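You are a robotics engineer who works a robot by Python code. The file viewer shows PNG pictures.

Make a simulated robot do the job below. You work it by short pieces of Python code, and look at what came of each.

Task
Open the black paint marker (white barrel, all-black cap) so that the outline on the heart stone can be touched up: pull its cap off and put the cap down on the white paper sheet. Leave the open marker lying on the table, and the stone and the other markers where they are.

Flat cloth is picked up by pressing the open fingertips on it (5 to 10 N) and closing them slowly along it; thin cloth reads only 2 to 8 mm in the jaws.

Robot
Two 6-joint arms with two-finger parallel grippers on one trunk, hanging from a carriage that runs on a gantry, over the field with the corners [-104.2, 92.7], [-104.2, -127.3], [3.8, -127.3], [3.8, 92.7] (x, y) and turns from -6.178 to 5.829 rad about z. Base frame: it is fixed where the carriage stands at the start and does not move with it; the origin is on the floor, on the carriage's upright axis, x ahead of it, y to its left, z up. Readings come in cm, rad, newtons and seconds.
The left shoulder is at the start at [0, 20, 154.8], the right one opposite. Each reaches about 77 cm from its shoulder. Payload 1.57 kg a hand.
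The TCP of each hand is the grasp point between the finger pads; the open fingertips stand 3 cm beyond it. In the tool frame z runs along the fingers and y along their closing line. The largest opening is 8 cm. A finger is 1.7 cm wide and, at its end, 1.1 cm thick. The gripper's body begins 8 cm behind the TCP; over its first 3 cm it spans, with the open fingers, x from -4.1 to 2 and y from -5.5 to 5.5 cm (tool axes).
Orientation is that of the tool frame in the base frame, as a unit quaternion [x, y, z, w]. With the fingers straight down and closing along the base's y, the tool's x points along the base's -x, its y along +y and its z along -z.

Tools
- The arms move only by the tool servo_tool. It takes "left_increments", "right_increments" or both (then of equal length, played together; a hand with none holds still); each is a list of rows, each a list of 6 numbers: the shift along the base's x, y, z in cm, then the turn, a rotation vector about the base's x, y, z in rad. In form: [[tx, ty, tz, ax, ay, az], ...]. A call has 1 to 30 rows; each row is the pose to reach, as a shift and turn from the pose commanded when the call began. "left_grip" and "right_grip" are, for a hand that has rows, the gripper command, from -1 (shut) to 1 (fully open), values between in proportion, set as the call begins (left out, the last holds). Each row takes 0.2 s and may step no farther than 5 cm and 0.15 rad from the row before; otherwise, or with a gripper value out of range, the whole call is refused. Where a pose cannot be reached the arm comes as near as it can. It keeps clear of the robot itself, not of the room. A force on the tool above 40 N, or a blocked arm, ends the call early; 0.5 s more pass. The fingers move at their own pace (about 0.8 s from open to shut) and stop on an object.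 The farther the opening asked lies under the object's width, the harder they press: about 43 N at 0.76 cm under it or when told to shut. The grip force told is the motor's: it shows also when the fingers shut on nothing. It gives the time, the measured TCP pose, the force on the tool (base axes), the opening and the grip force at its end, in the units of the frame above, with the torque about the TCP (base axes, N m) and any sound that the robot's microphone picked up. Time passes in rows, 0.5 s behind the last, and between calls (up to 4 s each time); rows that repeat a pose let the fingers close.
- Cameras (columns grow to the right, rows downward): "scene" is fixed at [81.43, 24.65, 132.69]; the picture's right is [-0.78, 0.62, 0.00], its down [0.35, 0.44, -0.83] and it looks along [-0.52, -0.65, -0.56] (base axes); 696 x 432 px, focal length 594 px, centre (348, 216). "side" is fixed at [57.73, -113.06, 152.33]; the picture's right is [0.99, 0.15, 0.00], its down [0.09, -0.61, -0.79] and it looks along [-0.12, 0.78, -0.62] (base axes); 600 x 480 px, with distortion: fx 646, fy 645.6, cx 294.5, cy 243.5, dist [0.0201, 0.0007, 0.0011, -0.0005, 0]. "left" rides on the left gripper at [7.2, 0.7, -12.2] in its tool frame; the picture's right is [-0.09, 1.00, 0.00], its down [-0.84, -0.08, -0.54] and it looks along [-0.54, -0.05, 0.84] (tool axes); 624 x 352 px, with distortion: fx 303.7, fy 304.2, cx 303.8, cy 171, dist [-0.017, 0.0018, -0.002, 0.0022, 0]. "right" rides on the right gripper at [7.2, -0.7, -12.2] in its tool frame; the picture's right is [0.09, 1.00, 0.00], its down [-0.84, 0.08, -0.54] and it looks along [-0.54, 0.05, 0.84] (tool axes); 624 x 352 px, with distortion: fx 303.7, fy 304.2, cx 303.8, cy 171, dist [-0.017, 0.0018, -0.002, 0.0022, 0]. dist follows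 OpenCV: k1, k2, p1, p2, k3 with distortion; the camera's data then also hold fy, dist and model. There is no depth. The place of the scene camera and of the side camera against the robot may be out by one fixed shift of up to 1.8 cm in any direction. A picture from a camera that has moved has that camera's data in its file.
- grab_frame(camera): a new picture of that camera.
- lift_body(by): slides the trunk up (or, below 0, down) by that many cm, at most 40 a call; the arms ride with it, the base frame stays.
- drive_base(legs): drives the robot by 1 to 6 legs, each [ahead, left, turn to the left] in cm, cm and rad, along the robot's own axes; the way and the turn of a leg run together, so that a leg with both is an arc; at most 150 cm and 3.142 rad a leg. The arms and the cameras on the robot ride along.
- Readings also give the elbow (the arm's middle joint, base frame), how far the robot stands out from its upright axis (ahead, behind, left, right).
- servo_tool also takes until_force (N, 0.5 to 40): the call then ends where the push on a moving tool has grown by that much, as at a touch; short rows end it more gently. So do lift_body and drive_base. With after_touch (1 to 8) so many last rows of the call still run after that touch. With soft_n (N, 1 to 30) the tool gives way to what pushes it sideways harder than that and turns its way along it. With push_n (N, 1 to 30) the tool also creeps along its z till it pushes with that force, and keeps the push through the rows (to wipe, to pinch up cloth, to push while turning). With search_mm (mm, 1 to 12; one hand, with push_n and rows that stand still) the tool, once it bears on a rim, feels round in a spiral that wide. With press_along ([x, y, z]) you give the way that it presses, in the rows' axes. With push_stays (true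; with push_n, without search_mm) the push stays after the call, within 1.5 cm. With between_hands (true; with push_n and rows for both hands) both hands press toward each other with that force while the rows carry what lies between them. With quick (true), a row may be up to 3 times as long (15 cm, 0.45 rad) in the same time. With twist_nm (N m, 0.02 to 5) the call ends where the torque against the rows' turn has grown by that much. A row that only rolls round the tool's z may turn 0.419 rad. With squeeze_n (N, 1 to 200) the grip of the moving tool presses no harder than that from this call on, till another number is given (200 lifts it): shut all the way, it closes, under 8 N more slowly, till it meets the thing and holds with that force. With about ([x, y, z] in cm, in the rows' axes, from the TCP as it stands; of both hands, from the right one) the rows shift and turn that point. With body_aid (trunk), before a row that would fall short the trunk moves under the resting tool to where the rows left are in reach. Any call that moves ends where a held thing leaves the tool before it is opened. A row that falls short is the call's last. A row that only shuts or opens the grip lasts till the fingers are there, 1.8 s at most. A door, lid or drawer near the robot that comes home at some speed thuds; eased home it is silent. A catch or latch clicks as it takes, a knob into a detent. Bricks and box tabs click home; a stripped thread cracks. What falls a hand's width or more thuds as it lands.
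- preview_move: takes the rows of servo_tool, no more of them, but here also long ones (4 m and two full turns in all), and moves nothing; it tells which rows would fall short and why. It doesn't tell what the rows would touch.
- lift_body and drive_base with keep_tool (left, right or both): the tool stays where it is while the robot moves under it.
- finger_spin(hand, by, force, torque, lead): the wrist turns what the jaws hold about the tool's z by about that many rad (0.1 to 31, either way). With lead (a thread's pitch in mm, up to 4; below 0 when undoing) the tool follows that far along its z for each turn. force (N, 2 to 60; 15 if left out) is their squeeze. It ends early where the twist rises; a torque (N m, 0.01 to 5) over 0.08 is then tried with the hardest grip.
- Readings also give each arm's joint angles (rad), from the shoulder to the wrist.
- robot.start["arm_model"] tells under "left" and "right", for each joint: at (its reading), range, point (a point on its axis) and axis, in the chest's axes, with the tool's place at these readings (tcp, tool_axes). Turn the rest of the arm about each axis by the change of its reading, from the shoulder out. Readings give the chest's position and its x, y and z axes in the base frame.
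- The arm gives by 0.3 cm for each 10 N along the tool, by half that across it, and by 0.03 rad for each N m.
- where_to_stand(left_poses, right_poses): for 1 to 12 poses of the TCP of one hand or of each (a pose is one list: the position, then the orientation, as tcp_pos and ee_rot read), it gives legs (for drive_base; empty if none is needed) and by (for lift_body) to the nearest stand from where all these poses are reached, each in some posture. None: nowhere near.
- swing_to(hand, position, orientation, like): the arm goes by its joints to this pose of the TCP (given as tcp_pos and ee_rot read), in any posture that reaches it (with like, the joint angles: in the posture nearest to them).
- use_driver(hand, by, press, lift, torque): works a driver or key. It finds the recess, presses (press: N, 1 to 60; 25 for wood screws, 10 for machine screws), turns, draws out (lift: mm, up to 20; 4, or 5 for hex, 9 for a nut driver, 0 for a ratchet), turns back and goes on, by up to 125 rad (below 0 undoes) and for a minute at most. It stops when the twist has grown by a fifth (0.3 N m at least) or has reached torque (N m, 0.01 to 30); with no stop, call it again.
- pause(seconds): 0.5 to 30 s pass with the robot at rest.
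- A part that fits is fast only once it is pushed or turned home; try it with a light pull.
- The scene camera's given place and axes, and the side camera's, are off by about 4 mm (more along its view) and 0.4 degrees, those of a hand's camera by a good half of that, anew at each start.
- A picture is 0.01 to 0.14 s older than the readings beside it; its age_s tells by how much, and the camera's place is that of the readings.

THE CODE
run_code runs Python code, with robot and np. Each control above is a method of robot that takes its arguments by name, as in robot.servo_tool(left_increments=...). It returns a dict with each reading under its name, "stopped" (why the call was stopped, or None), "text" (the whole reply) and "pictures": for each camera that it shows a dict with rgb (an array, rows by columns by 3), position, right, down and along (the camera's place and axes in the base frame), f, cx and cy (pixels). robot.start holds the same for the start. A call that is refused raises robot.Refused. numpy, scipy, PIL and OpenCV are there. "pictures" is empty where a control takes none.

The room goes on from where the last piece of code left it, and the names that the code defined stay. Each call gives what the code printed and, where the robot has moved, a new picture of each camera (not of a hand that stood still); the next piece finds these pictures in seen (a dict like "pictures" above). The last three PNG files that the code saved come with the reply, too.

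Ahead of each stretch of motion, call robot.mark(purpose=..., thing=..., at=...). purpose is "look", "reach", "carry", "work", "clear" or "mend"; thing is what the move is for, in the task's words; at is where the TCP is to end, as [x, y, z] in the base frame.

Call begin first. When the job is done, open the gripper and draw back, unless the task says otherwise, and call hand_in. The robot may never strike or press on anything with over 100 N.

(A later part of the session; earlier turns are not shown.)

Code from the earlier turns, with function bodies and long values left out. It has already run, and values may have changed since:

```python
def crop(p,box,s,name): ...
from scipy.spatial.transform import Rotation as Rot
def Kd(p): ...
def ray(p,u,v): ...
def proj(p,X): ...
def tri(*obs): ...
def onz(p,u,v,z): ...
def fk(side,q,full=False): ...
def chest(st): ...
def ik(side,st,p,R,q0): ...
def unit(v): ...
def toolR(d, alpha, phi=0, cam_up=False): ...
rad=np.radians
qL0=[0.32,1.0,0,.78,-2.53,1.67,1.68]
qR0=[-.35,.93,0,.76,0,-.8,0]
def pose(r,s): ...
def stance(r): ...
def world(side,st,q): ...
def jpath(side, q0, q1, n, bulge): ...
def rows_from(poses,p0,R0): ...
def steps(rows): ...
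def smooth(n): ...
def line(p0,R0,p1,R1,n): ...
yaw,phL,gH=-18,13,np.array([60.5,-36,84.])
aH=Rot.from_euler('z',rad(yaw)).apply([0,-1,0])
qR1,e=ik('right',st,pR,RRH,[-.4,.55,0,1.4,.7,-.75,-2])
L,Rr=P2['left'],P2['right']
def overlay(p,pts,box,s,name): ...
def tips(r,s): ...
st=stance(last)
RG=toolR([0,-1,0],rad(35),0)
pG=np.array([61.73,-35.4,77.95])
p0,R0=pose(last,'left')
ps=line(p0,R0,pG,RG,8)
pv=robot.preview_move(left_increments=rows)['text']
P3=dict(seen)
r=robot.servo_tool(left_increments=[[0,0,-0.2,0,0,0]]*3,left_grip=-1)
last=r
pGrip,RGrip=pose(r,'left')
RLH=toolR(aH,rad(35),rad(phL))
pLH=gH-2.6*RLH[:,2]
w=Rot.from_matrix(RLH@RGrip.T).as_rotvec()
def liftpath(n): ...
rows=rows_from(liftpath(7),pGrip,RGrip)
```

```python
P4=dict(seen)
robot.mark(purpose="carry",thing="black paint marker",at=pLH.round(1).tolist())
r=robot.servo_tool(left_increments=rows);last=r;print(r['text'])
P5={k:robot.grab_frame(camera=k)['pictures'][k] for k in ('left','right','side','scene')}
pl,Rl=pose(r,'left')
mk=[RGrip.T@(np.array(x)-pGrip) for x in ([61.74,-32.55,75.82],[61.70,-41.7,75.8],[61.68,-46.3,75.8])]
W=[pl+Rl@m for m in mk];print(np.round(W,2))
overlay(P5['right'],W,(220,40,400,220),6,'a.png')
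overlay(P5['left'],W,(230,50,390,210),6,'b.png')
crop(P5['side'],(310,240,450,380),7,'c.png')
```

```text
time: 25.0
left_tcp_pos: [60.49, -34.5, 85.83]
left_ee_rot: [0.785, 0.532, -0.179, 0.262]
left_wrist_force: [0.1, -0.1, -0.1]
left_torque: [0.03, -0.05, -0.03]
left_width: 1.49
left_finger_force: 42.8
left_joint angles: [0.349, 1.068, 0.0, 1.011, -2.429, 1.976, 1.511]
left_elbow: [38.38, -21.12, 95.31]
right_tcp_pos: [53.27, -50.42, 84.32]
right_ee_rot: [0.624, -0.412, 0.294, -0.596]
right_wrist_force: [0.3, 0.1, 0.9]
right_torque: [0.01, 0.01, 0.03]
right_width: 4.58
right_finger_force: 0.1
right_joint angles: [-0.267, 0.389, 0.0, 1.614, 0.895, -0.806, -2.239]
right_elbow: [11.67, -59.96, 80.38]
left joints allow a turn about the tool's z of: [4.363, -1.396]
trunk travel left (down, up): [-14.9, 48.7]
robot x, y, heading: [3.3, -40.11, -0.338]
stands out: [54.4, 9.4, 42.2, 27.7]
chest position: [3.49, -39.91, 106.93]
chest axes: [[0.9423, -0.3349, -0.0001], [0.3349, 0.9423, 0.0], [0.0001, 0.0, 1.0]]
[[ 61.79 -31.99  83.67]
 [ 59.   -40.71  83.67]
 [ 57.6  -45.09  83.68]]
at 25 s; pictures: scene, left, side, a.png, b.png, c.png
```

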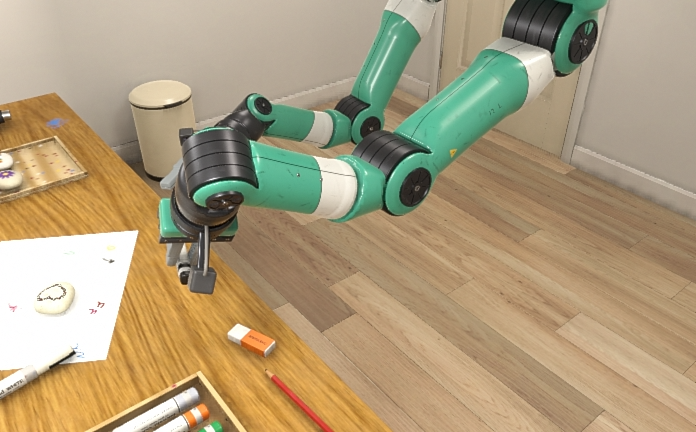

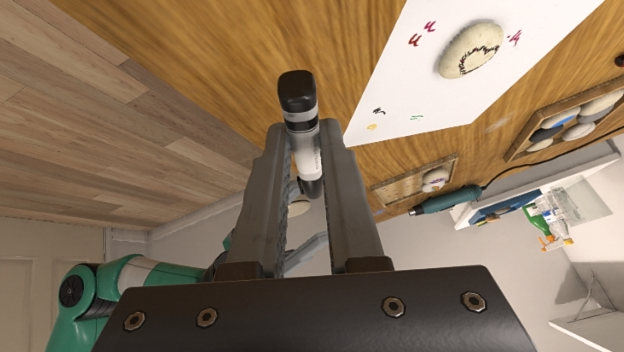

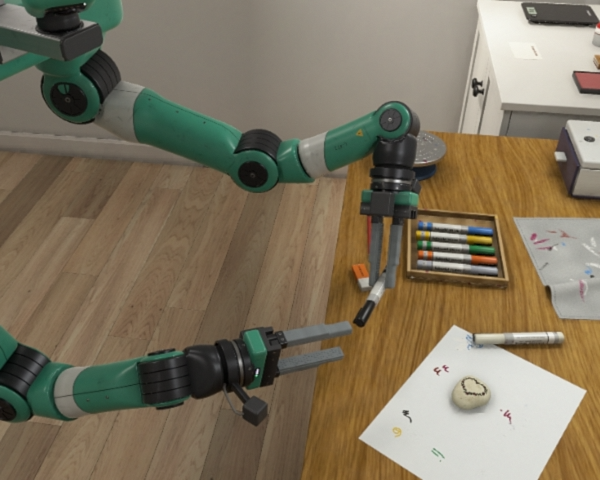

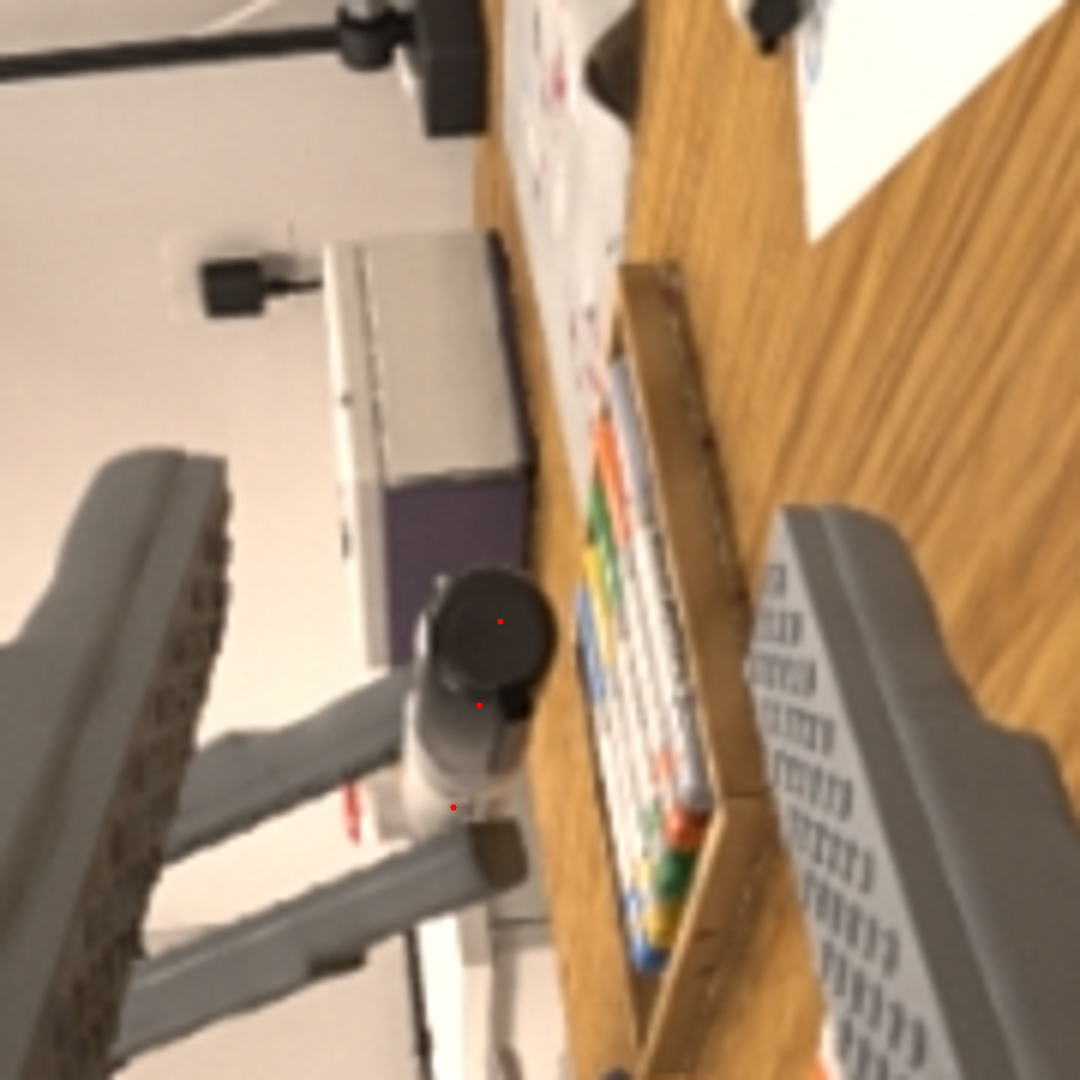

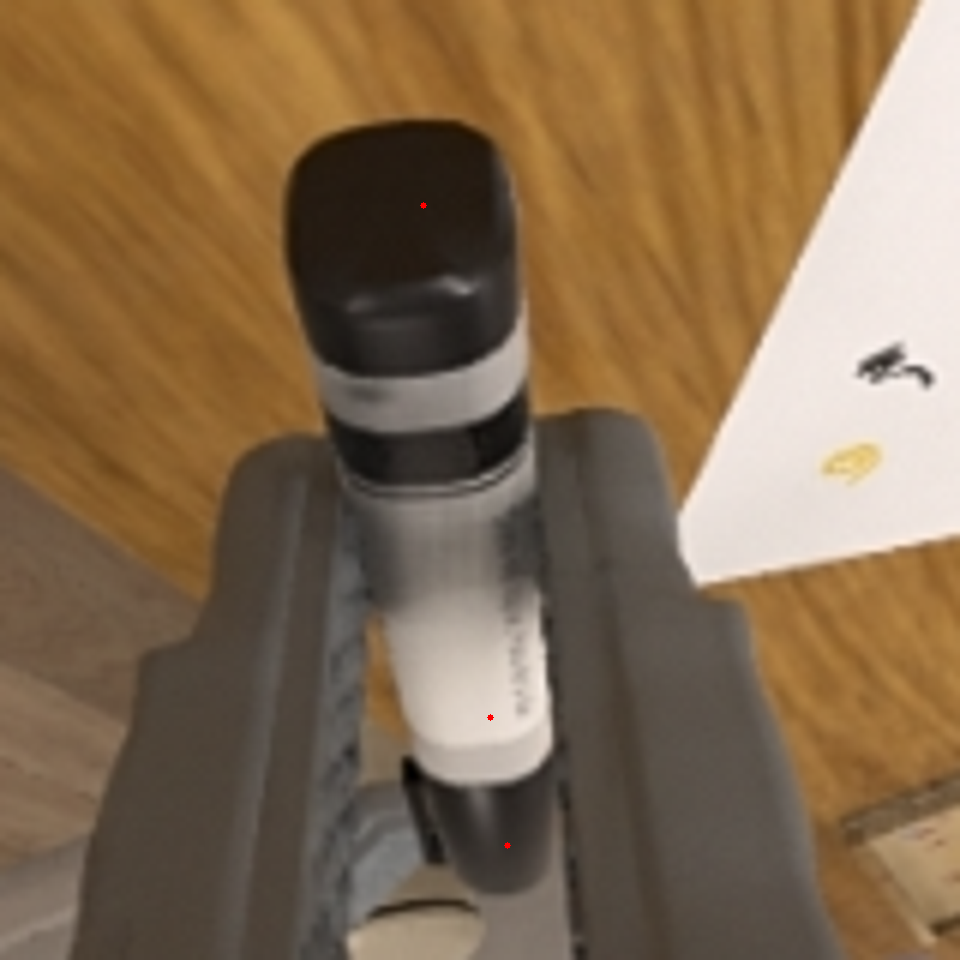

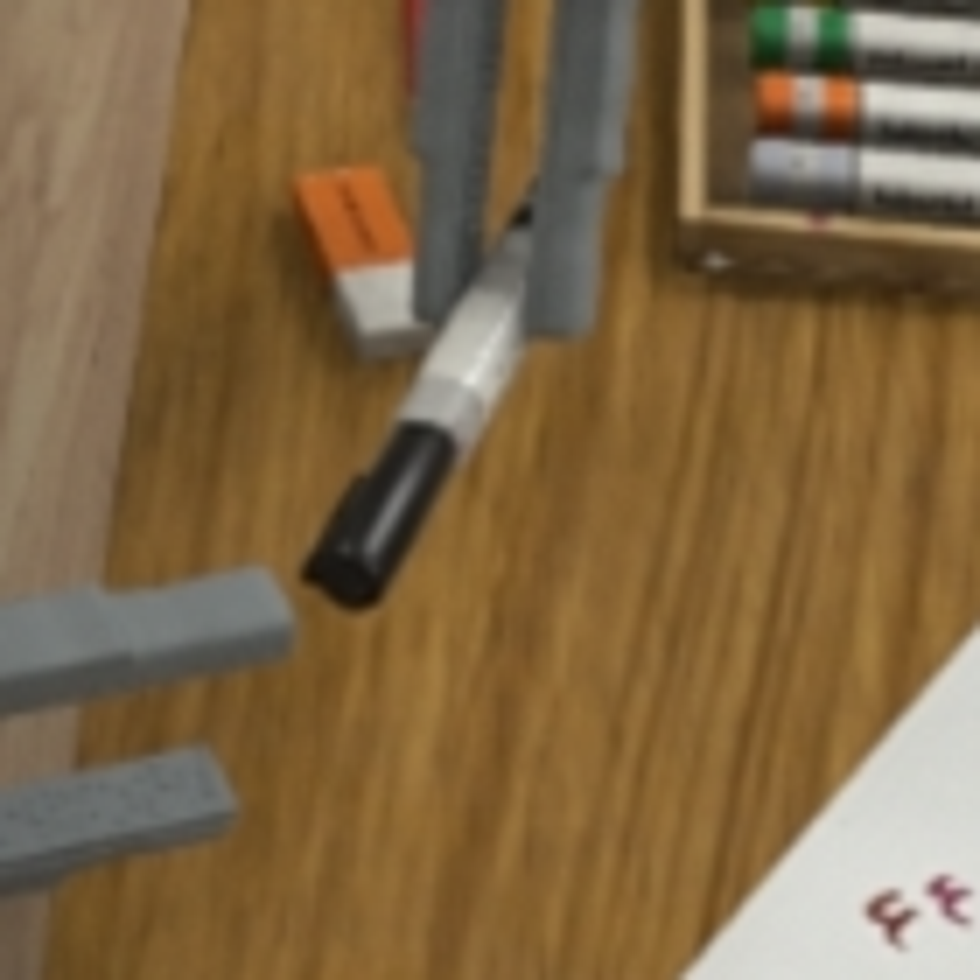

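```python
aM=unit(W[2]-W[0]);aM[2]=0;aM=unit(aM)
capend=W[2]+np.array([-0.05,0,0.08])
RRH=toolR(-aM,rad(48),rad(-83))
nn=unit(RRH[:,2]-(RRH[:,2]@aM)*aM)
pRH=capend-0.72*aM-1.9*nn
print(aM,nn,pRH,ik('right',stance(last),pRH,RRH,qR1))
p0,R0=pose(last,'right')
rows=rows_from(line(p0,R0,pRH,RRH,6),p0,R0)
pv=robot.preview_move(right_increments=rows)['text'];print(pv)
if 'every row' in pv:
    robot.mark(purpose="reach",thing="black paint marker's cap",at=pRH.round(1).tolist())
    r=robot.servo_tool(right_increments=rows,right_grip=-0.15);last=r;print(r['text'])
    P6={k:robot.grab_frame(camera=k)['pictures'][k] for k in ('left','right','side')}
    crop(P6['right'],(240,70,380,210),7,'a.png');crop(P6['left'],(240,120,380,260),7,'b.png');crop(P6['side'],(310,240,450,380),7,'c.png')
```

```text
[-0.30461267 -0.95247631  0.        ] [ 0.9453767  -0.30234213 -0.12186934] [ 55.97490503 -43.82829971  83.98763115] (array([-0.429,  0.469,  0.   ,  1.43 ,  0.862, -0.599, -2.285]), 0.0)
every row is in reach
time: 26.6
left_tcp_pos: [60.49, -34.5, 85.81]
left_ee_rot: [0.785, 0.533, -0.178, 0.261]
left_wrist_force: [-0.3, -0.3, -0.5]
left_torque: [-0.01, 0.01, -0.01]
left_width: 1.49
left_finger_force: 42.7
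left_joint angles: [0.349, 1.068, 0.0, 1.009, -2.429, 1.974, 1.511]
left_elbow: [38.38, -21.12, 95.31]
right_tcp_pos: [56.02, -43.95, 84.07]
right_ee_rot: [0.621, -0.394, 0.307, -0.604]
right_wrist_force: [0.5, 0.1, 0.8]
right_torque: [0.01, 0.02, 0.02]
right_width: 3.37
right_finger_force: 0.1
right_joint angles: [-0.431, 0.471, 0.0, 1.429, 0.86, -0.602, -2.278]
right_elbow: [13.13, -57.57, 81.8]
right joints allow a turn about the tool's z of: [5.236, -0.698]
trunk travel left (down, up): [-14.9, 48.7]
robot x, y, heading: [3.3, -40.11, -0.338]
stands out: [54.4, 9.4, 42.2, 28.3]
chest position: [3.5, -39.9, 106.93]
chest axes: [[0.9423, -0.3349, 0.0], [0.3349, 0.9423, 0.0], [0.0, 0.0, 1.0]]
at 27 s; pictures: scene, right, side, a.png, b.png, c.png
```

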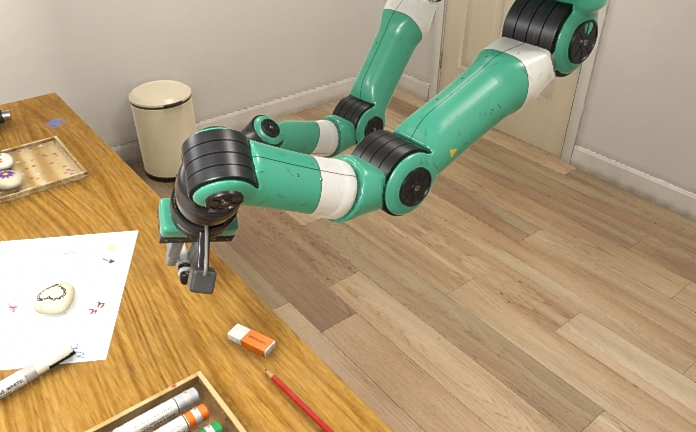

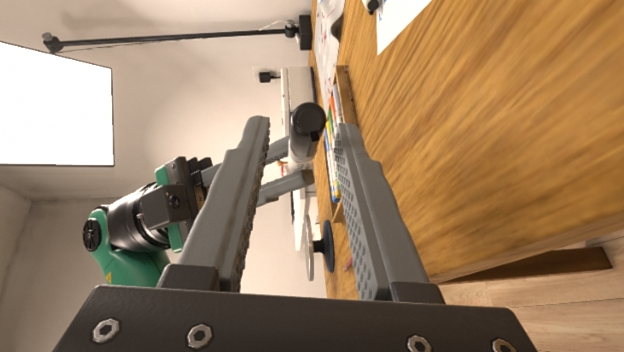

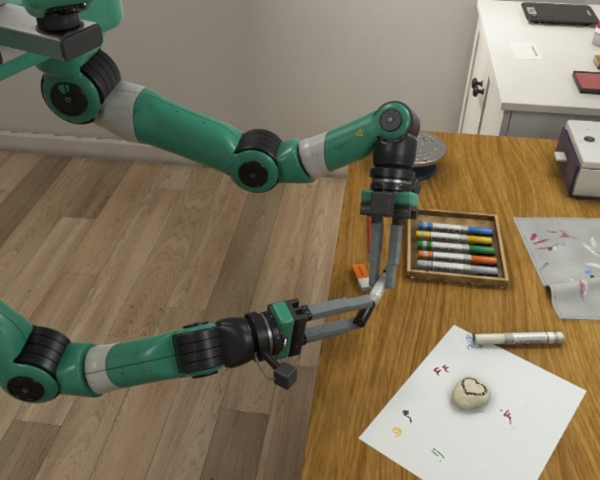

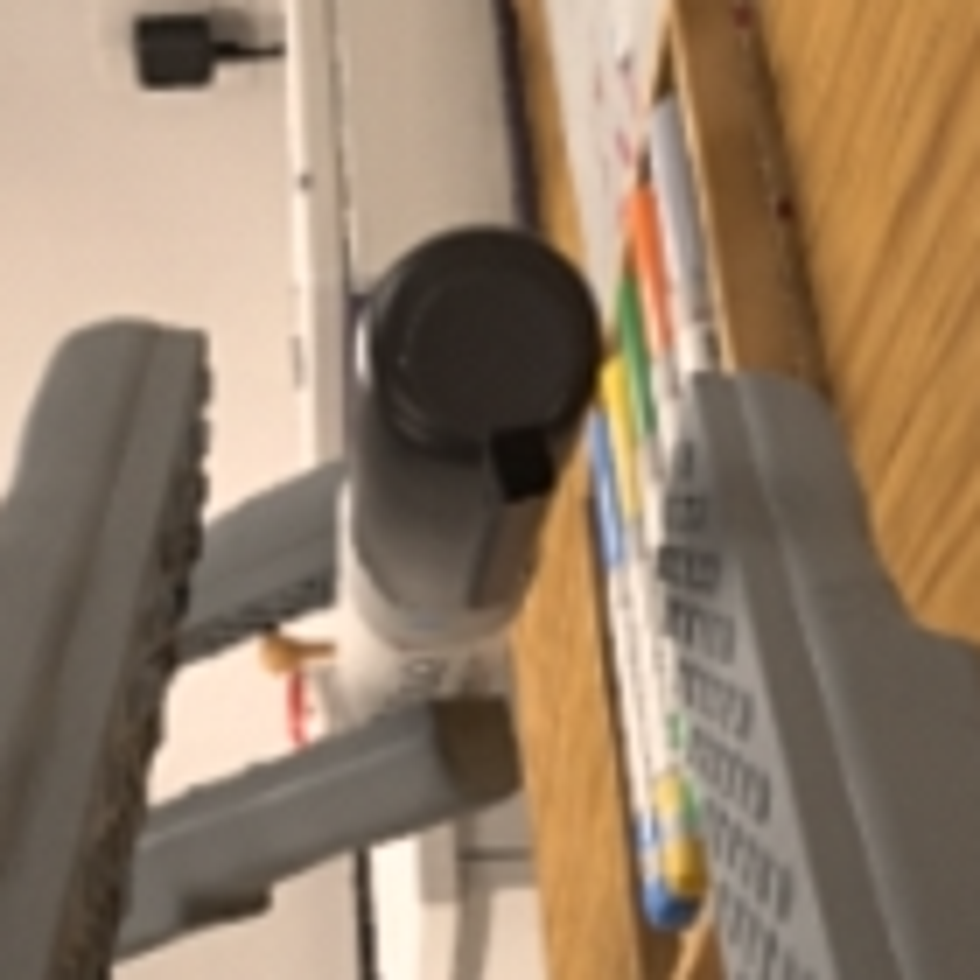

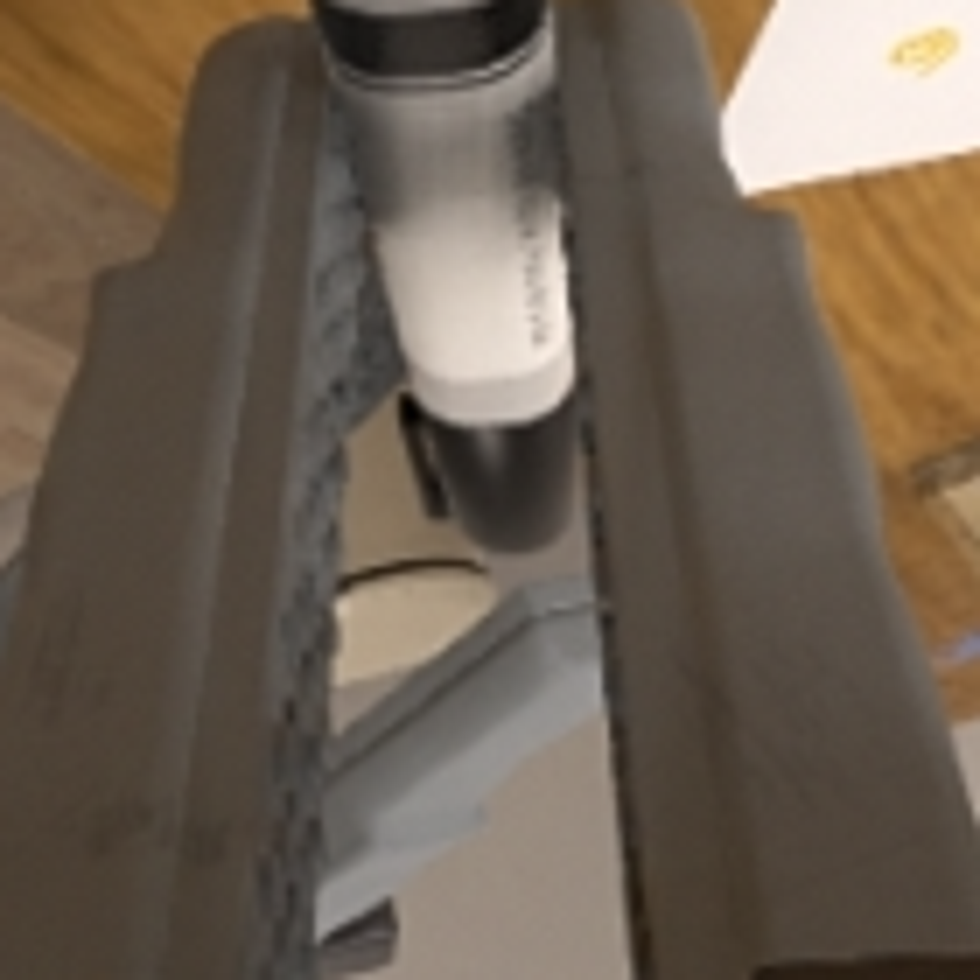

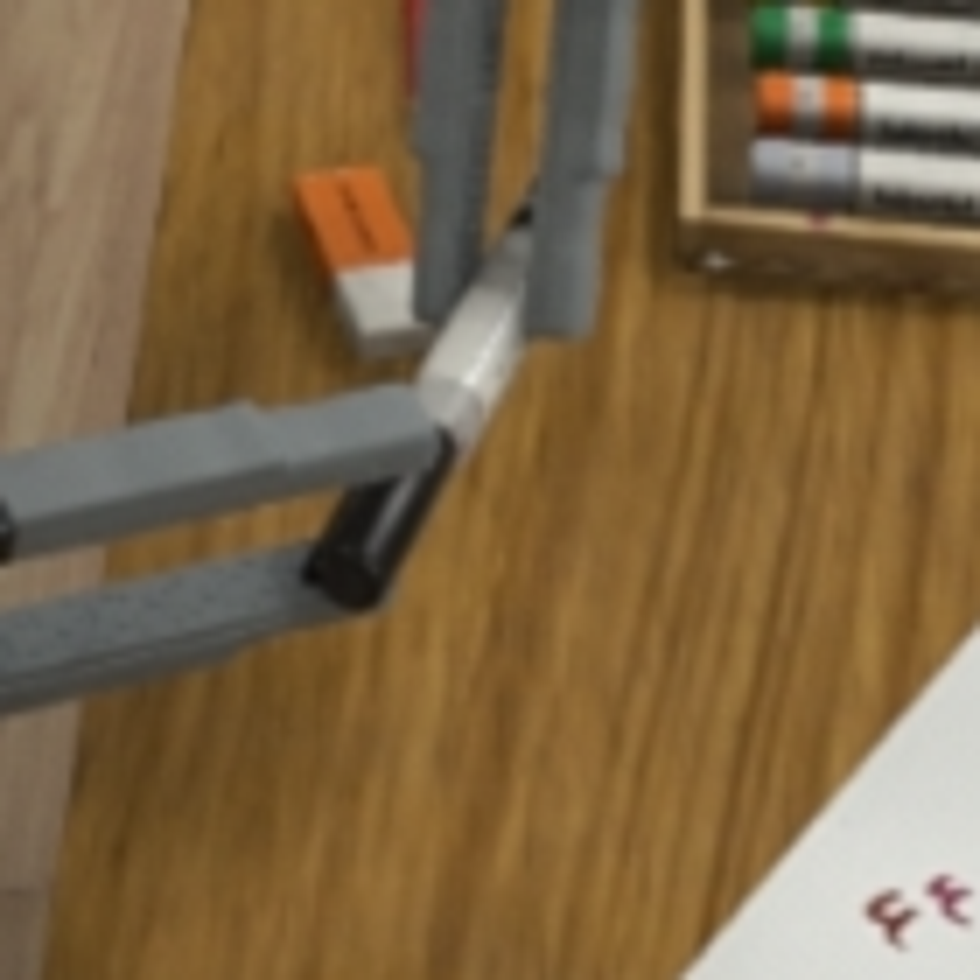

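```python
p0,R0=pose(last,'right')
d=0.13*R0[:,1]-0.1*aM
robot.mark(purpose="reach",thing="black paint marker's cap",at=(p0+d).round(1).tolist())
r=robot.servo_tool(right_increments=[[*map(float,d),0,0,0]]*3,right_grip=-1);last=r;print(r['text'])
P7={k:robot.grab_frame(camera=k)['pictures'][k] for k in ('left','right','side')}
crop(P7['right'],(240,70,380,210),7,'a.png');crop(P7['left'],(230,50,390,210),6,'b.png');crop(P7['side'],(310,240,450,380),7,'c.png')
```

```text
time: 27.5
left_tcp_pos: [60.48, -34.45, 85.83]
left_ee_rot: [0.784, 0.533, -0.178, 0.262]
left_wrist_force: [0.0, 0.5, 0.2]
left_mean force: [0.1, 1.11, 0.06]
left_torque: [0.01, -0.05, -0.02]
left_width: 1.49
left_finger_force: 43.1
left_joint angles: [0.349, 1.07, 0.0, 1.009, -2.428, 1.976, 1.51]
left_elbow: [38.25, -21.14, 95.42]
right_tcp_pos: [56.03, -43.92, 84.12]
right_ee_rot: [0.62, -0.396, 0.307, -0.603]
right_wrist_force: [0.4, -2.1, -0.1]
right_mean force: [-0.34, -1.03, -0.02]
right_torque: [0.04, 0.01, 0.0]
right_width: 1.52
right_finger_force: 43.0
right_joint angles: [-0.433, 0.469, 0.0, 1.428, 0.86, -0.597, -2.279]
right_elbow: [13.48, -57.51, 81.82]
right joints allow a turn about the tool's z of: [5.236, -0.698]
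trunk travel left (down, up): [-14.9, 48.7]
robot x, y, heading: [3.3, -40.11, -0.338]
stands out: [54.4, 9.4, 42.3, 28.3]
chest position: [3.5, -39.9, 106.93]
chest axes: [[0.9423, -0.3349, 0.0], [0.3349, 0.9423, 0.0], [0.0, 0.0, 1.0]]
at 27 s; pictures: scene, right, side, a.png, b.png, c.png
```

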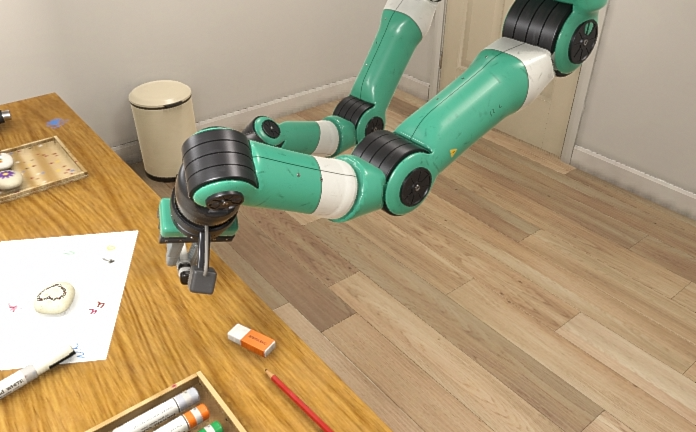

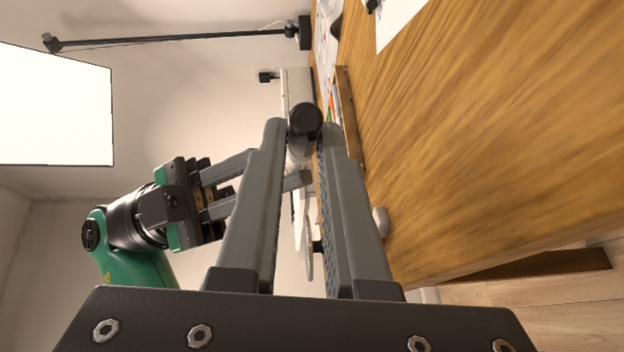

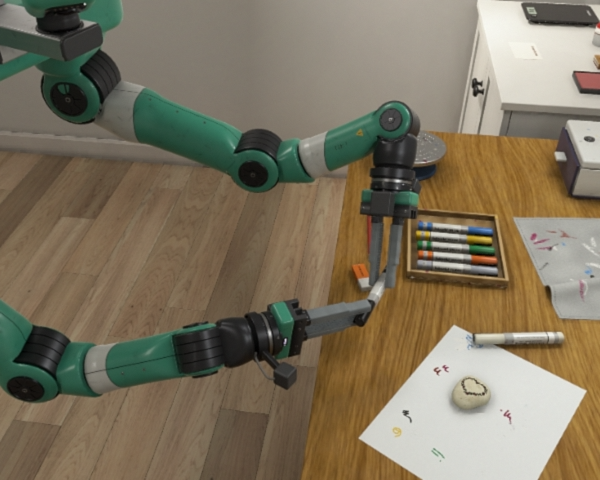

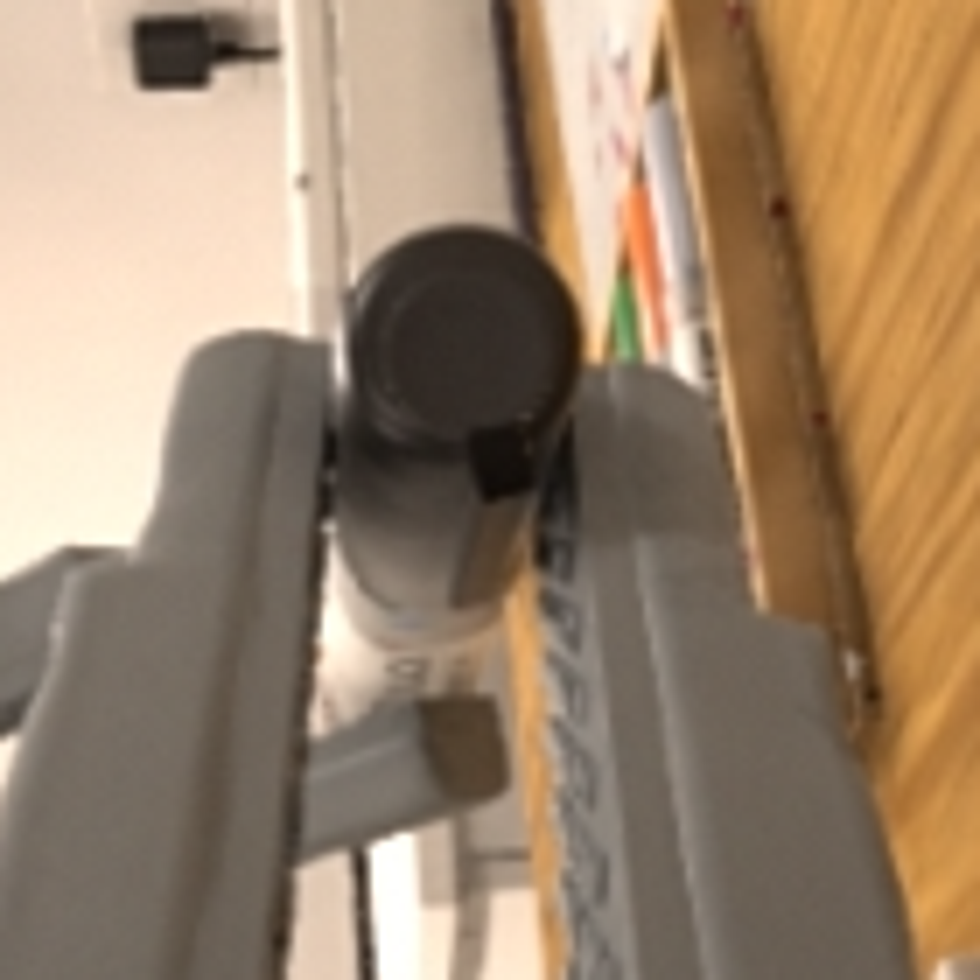

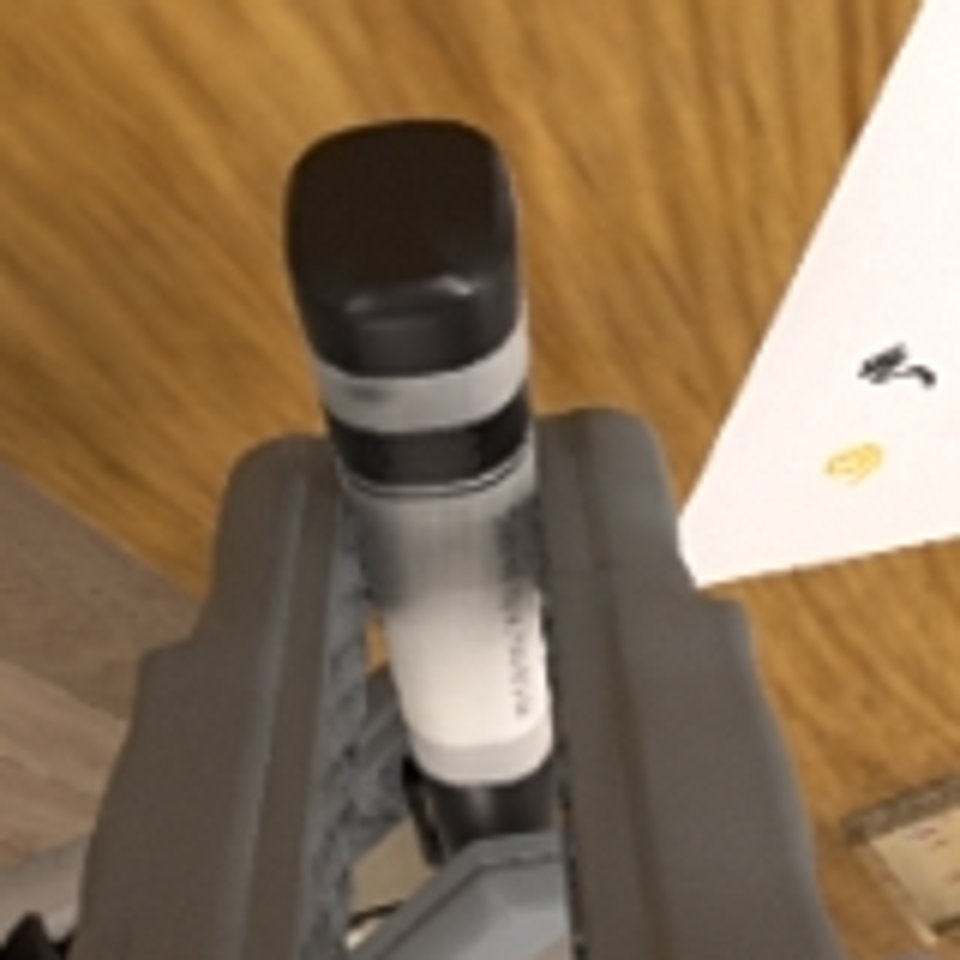

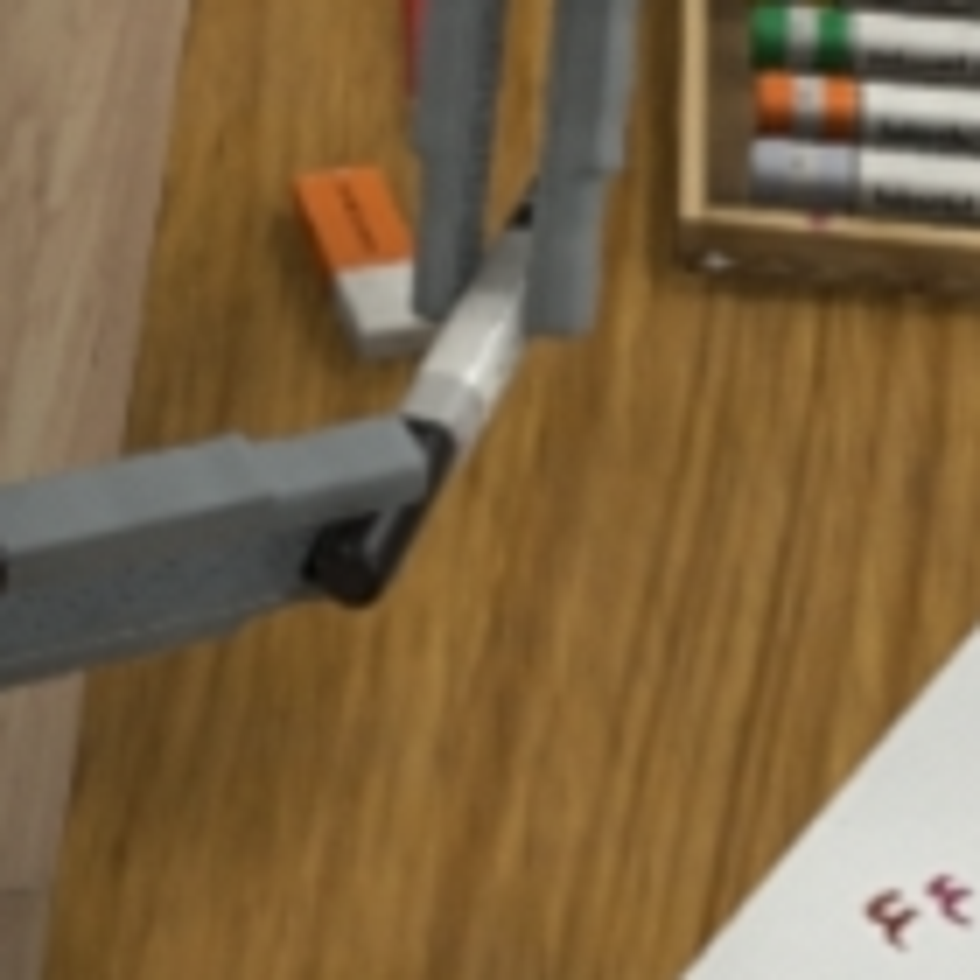

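```python
pCap,RCap=pose(last,'right')
rows=[[*map(float,aM*s),0,0,0] for s in np.linspace(0,2.0,11)[1:]]
robot.mark(purpose="work",thing="black paint marker's cap",at=(pCap+2*aM).round(1).tolist())
r=robot.servo_tool(right_increments=rows);last=r;print(r['text'])
P8={k:robot.grab_frame(camera=k)['pictures'][k] for k in ('left','right','side')}
crop(P8['right'],(240,70,380,210),7,'a.png');crop(P8['left'],(230,50,390,210),6,'b.png');crop(P8['side'],(310,240,450,380),7,'c.png')
```

```text
time: 29.8
left_tcp_pos: [60.49, -34.51, 85.82]
left_ee_rot: [0.784, 0.533, -0.179, 0.262]
left_wrist_force: [-0.7, -0.1, 0.6]
left_torque: [0.02, -0.03, -0.02]
left_width: 1.49
left_finger_force: 43.4
left_joint angles: [0.349, 1.068, 0.0, 1.009, -2.429, 1.974, 1.511]
left_elbow: [38.47, -21.17, 95.26]
right_tcp_pos: [55.38, -45.68, 83.9]
right_ee_rot: [0.621, -0.394, 0.307, -0.605]
right_wrist_force: [-0.5, 0.2, 0.7]
right_torque: [-0.01, 0.02, -0.02]
right_width: 1.52
right_finger_force: 42.9
right_joint angles: [-0.387, 0.445, 0.0, 1.468, 0.901, -0.641, -2.309]
right_elbow: [12.56, -57.93, 80.86]
right joints allow a turn about the tool's z of: [5.236, -0.698]
trunk travel left (down, up): [-14.9, 48.7]
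robot x, y, heading: [3.3, -40.11, -0.338]
stands out: [54.4, 9.4, 42.2, 28.2]
chest position: [3.49, -39.91, 106.93]
chest axes: [[0.9423, -0.3349, 0.0], [0.3349, 0.9423, 0.0], [0.0, 0.0, 1.0]]
heard: pop
at 30 s; pictures: scene, right, side, a.png, b.png, c.png
```

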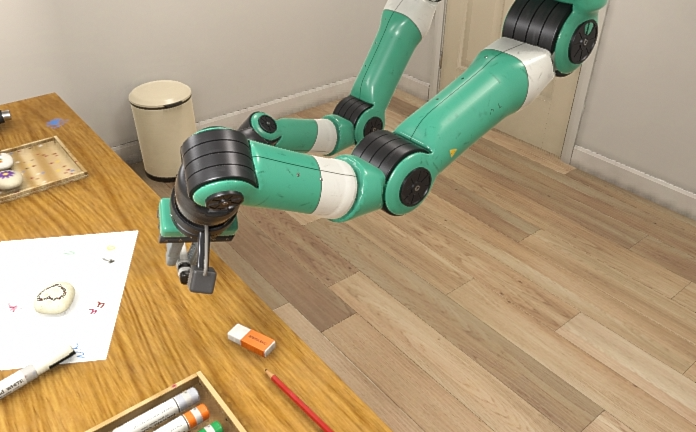

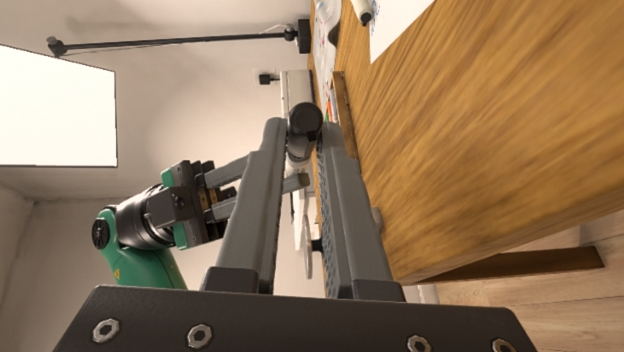

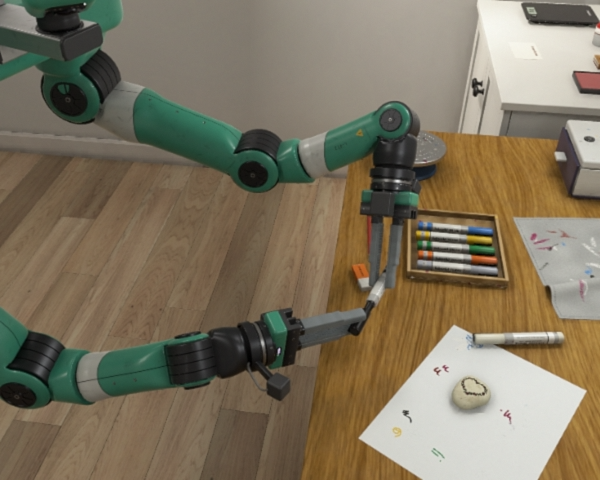

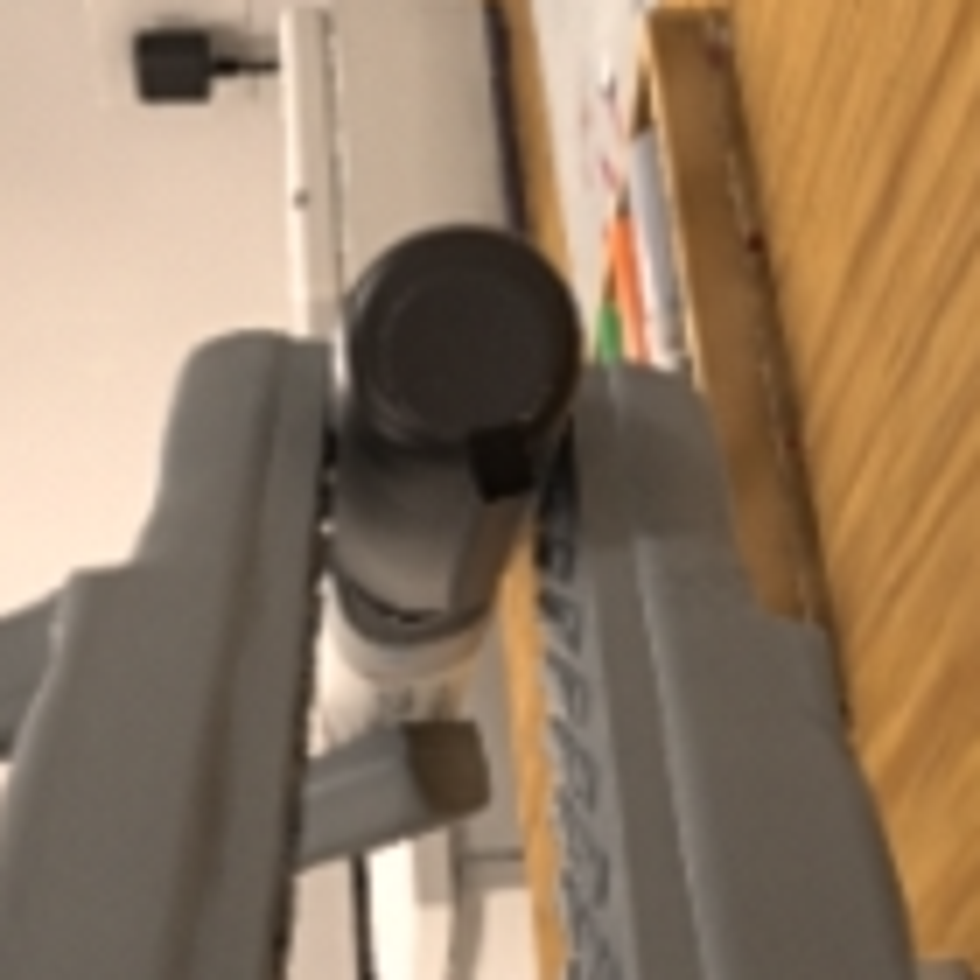

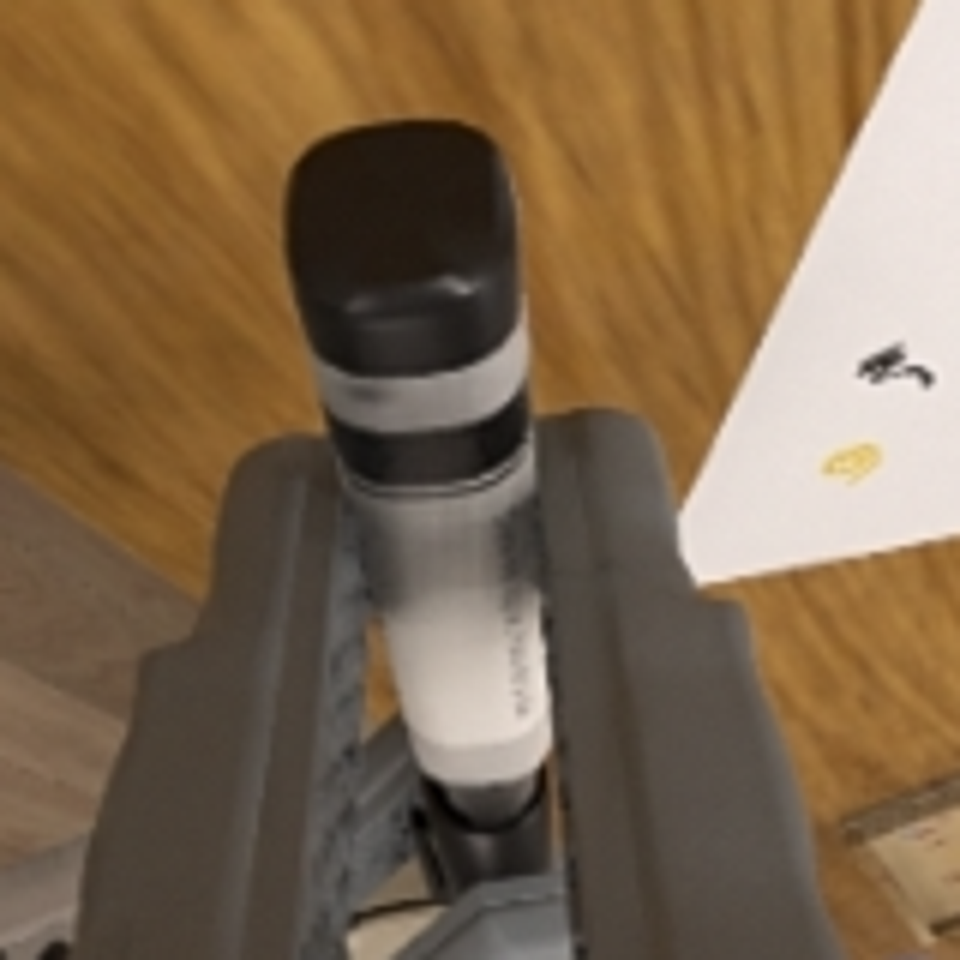

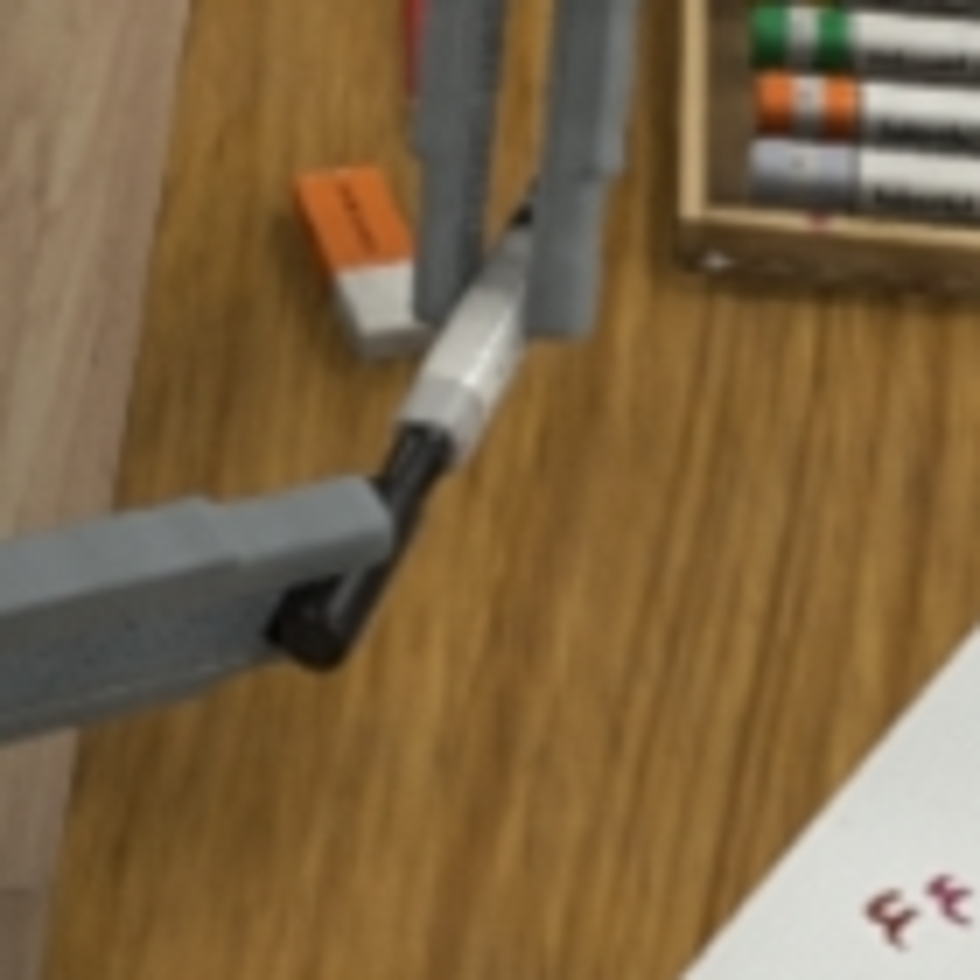

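```python
st=stance(last);p0,R0=pose(last,'right');q0=np.array(last['right_joint angles'])
RP=toolR([1,0.04,0],rad(48));pP=np.array([64.7,-56.9,77.67])
pA=p0+3.6*aM
qA,e1=ik('right',st,pA,R0,q0);qB,e2=ik('right',st,pP+[0,0,1.3],RP,qR0);print(qA,e1,qB,e2,ik('right',st,pP-[0,0,.4],RP,qR0))
ps=[(p0+s*aM,R0) for s in (0.6,1.5,2.5,3.6)]
n=17
car=[world('right',st,qA+(qB-qA)*t) for t in smooth(n)];car[-1]=(pP+[0,0,1.3],RP)
ps+=car
nib=W[2]
for p,R in ps:
    dcap=R@np.array([-np.cos(rad(48)),0,np.sin(rad(48))]);n_=R@np.array([np.sin(rad(48)),0,np.cos(rad(48))])
    mouth=p+1.9*n_+3.9*dcap
    print(p.round(1),'mouth-nib',np.linalg.norm(mouth-nib).round(1),'mouth z',mouth[2].round(1),'cam',(p+R@[8,-.7,-13.7]).round(1))
rows=rows_from(ps,p0,R0);print(steps(rows));pv=robot.preview_move(right_increments=rows)['text'];print(pv)
```

```text
[-0.293  0.408  0.     1.528  0.976 -0.726 -2.364] 0.0 [-0.364  1.012  0.     0.713  0.017 -0.887 -0.022] 0.0 (array([-0.364,  1.016,  0.   ,  0.634,  0.018, -0.812, -0.024]), 0.0)
[ 55.2 -46.3  83.9] mouth-nib 2.1 mouth z 83.7 cam [ 47.6 -60.1  84.9]
[ 54.9 -47.1  83.9] mouth-nib 1.2 mouth z 83.7 cam [ 47.3 -61.   84.9]
[ 54.6 -48.1  83.9] mouth-nib 0.2 mouth z 83.7 cam [ 47.  -61.9  84.9]
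[ 54.3 -49.1  83.9] mouth-nib 0.9 mouth z 83.7 cam [ 46.6 -63.   84.9]
[ 54.9 -49.2  83.5] mouth-nib 1.1 mouth z 83.2 cam [ 47.1 -63.   84.4]
[ 55.7 -49.4  82.9] mouth-nib 1.9 mouth z 82.6 cam [ 47.7 -63.1  83.7]
[ 56.5 -49.6  82.3] mouth-nib 3.0 mouth z 81.9 cam [ 48.3 -63.1  83. ]
[ 57.4 -49.8  81.7] mouth-nib 4.3 mouth z 81.2 cam [ 48.8 -63.1  82.2]
[ 58.4 -50.1  81. ] mouth-nib 5.6 mouth z 80.5 cam [ 49.2 -63.1  81.5]
[ 59.3 -50.5  80.4] mouth-nib 7.0 mouth z 79.8 cam [ 49.5 -63.   80.8]
[ 60.2 -51.   79.8] mouth-nib 8.3 mouth z 79.1 cam [ 49.6 -62.8  80.3]
[ 61.1 -51.5  79.4] mouth-nib 9.7 mouth z 78.5 cam [ 49.7 -62.5  79.9]
[ 61.8 -52.1  79. ] mouth-nib 10.9 mouth z 77.9 cam [ 49.6 -62.2  79.7]
[ 62.5 -52.8  78.7] mouth-nib 12.1 mouth z 77.5 cam [ 49.5 -61.8  79.7]
[ 63.1 -53.4  78.5] mouth-nib 13.2 mouth z 77.2 cam [ 49.4 -61.3  79.9]
[ 63.6 -54.1  78.4] mouth-nib 14.2 mouth z 76.9 cam [ 49.2 -60.7  80.1]
[ 63.9 -54.8  78.4] mouth-nib 15.0 mouth z 76.8 cam [ 49.1 -60.2  80.5]
[ 64.2 -55.4  78.5] mouth-nib 15.8 mouth z 76.8 cam [ 49.1 -59.6  81. ]
[ 64.4 -56.   78.6] mouth-nib 16.4 mouth z 76.9 cam [ 49.1 -59.1  81.4]
[ 64.6 -56.5  78.8] mouth-nib 16.9 mouth z 77.0 cam [ 49.2 -58.6  81.8]
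[ 64.7 -56.9  79. ] mouth-nib 17.3 mouth z 77.1 cam [ 49.2 -58.2  82.2]
(np.float64(1.19), 0.13941901722236813)
every row is in reach
at 30 s; pictures: scene, side
```

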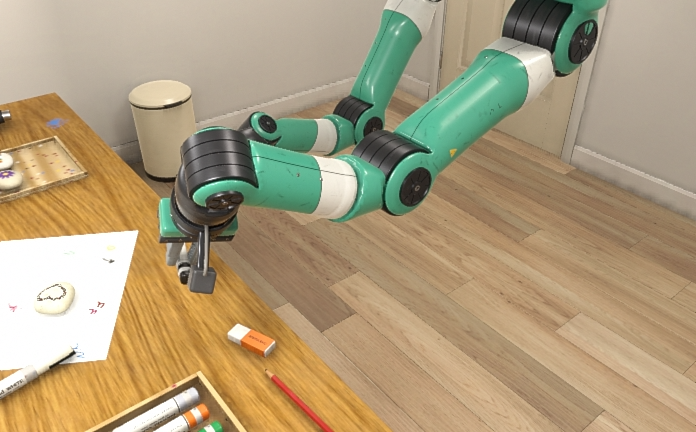

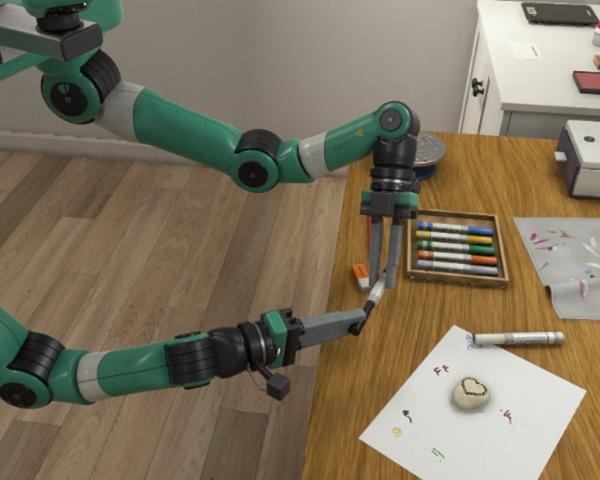

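```python
pE=pP+[0,0,1.3]
c1=pA+3.5*aM+[0,0,-0.3];c2=pE+np.array([-2.5,1.0,1.0])
ts=smooth(n)
pos=[(1-t)**3*pA+3*t*(1-t)**2*c1+3*t*t*(1-t)*c2+t**3*pE for t in ts]
ps=[(p0+s*aM,R0) for s in (0.6,1.5,2.6,3.6)]+[(p,R) for p,(_,R) in zip(pos,car)]
q=q0;mn=0;er=0
for p,R in ps:
    q,e=ik('right',st,p,R,q);mn=min(mn,q[5]);er=max(er,e)
rows=rows_from(ps,p0,R0);pv=robot.preview_move(right_increments=rows)['text'];print(mn,er,steps(rows),pv)
if 'every row' in pv and er<0.5:
    robot.mark(purpose="carry",thing="black paint marker's cap",at=pP.tolist())
    r=robot.servo_tool(right_increments=rows);last=r;print(r['text'])
    P9={k:robot.grab_frame(camera=k)['pictures'][k] for k in ('left','right','side')}
    crop(P9['right'],(240,70,380,210),7,'a.png');crop(P9['left'],(230,30,470,210),5,'b.png');crop(P9['side'],(310,240,510,480),4,'c.png')
```

```text
-0.96 0.89 (np.float64(1.32), 0.13941901722236813) right hand would fall short: row 12, 13, 14, 15, 16 (row 12: joint 5 at its end (1 is at the shoulder); short by 1.2 cm and 0.14 rad; another posture of the arm reaches the last pose; with body_aid the robot looks for a place from which the rows are in reach)
at 30 s; pictures: scene, side
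```

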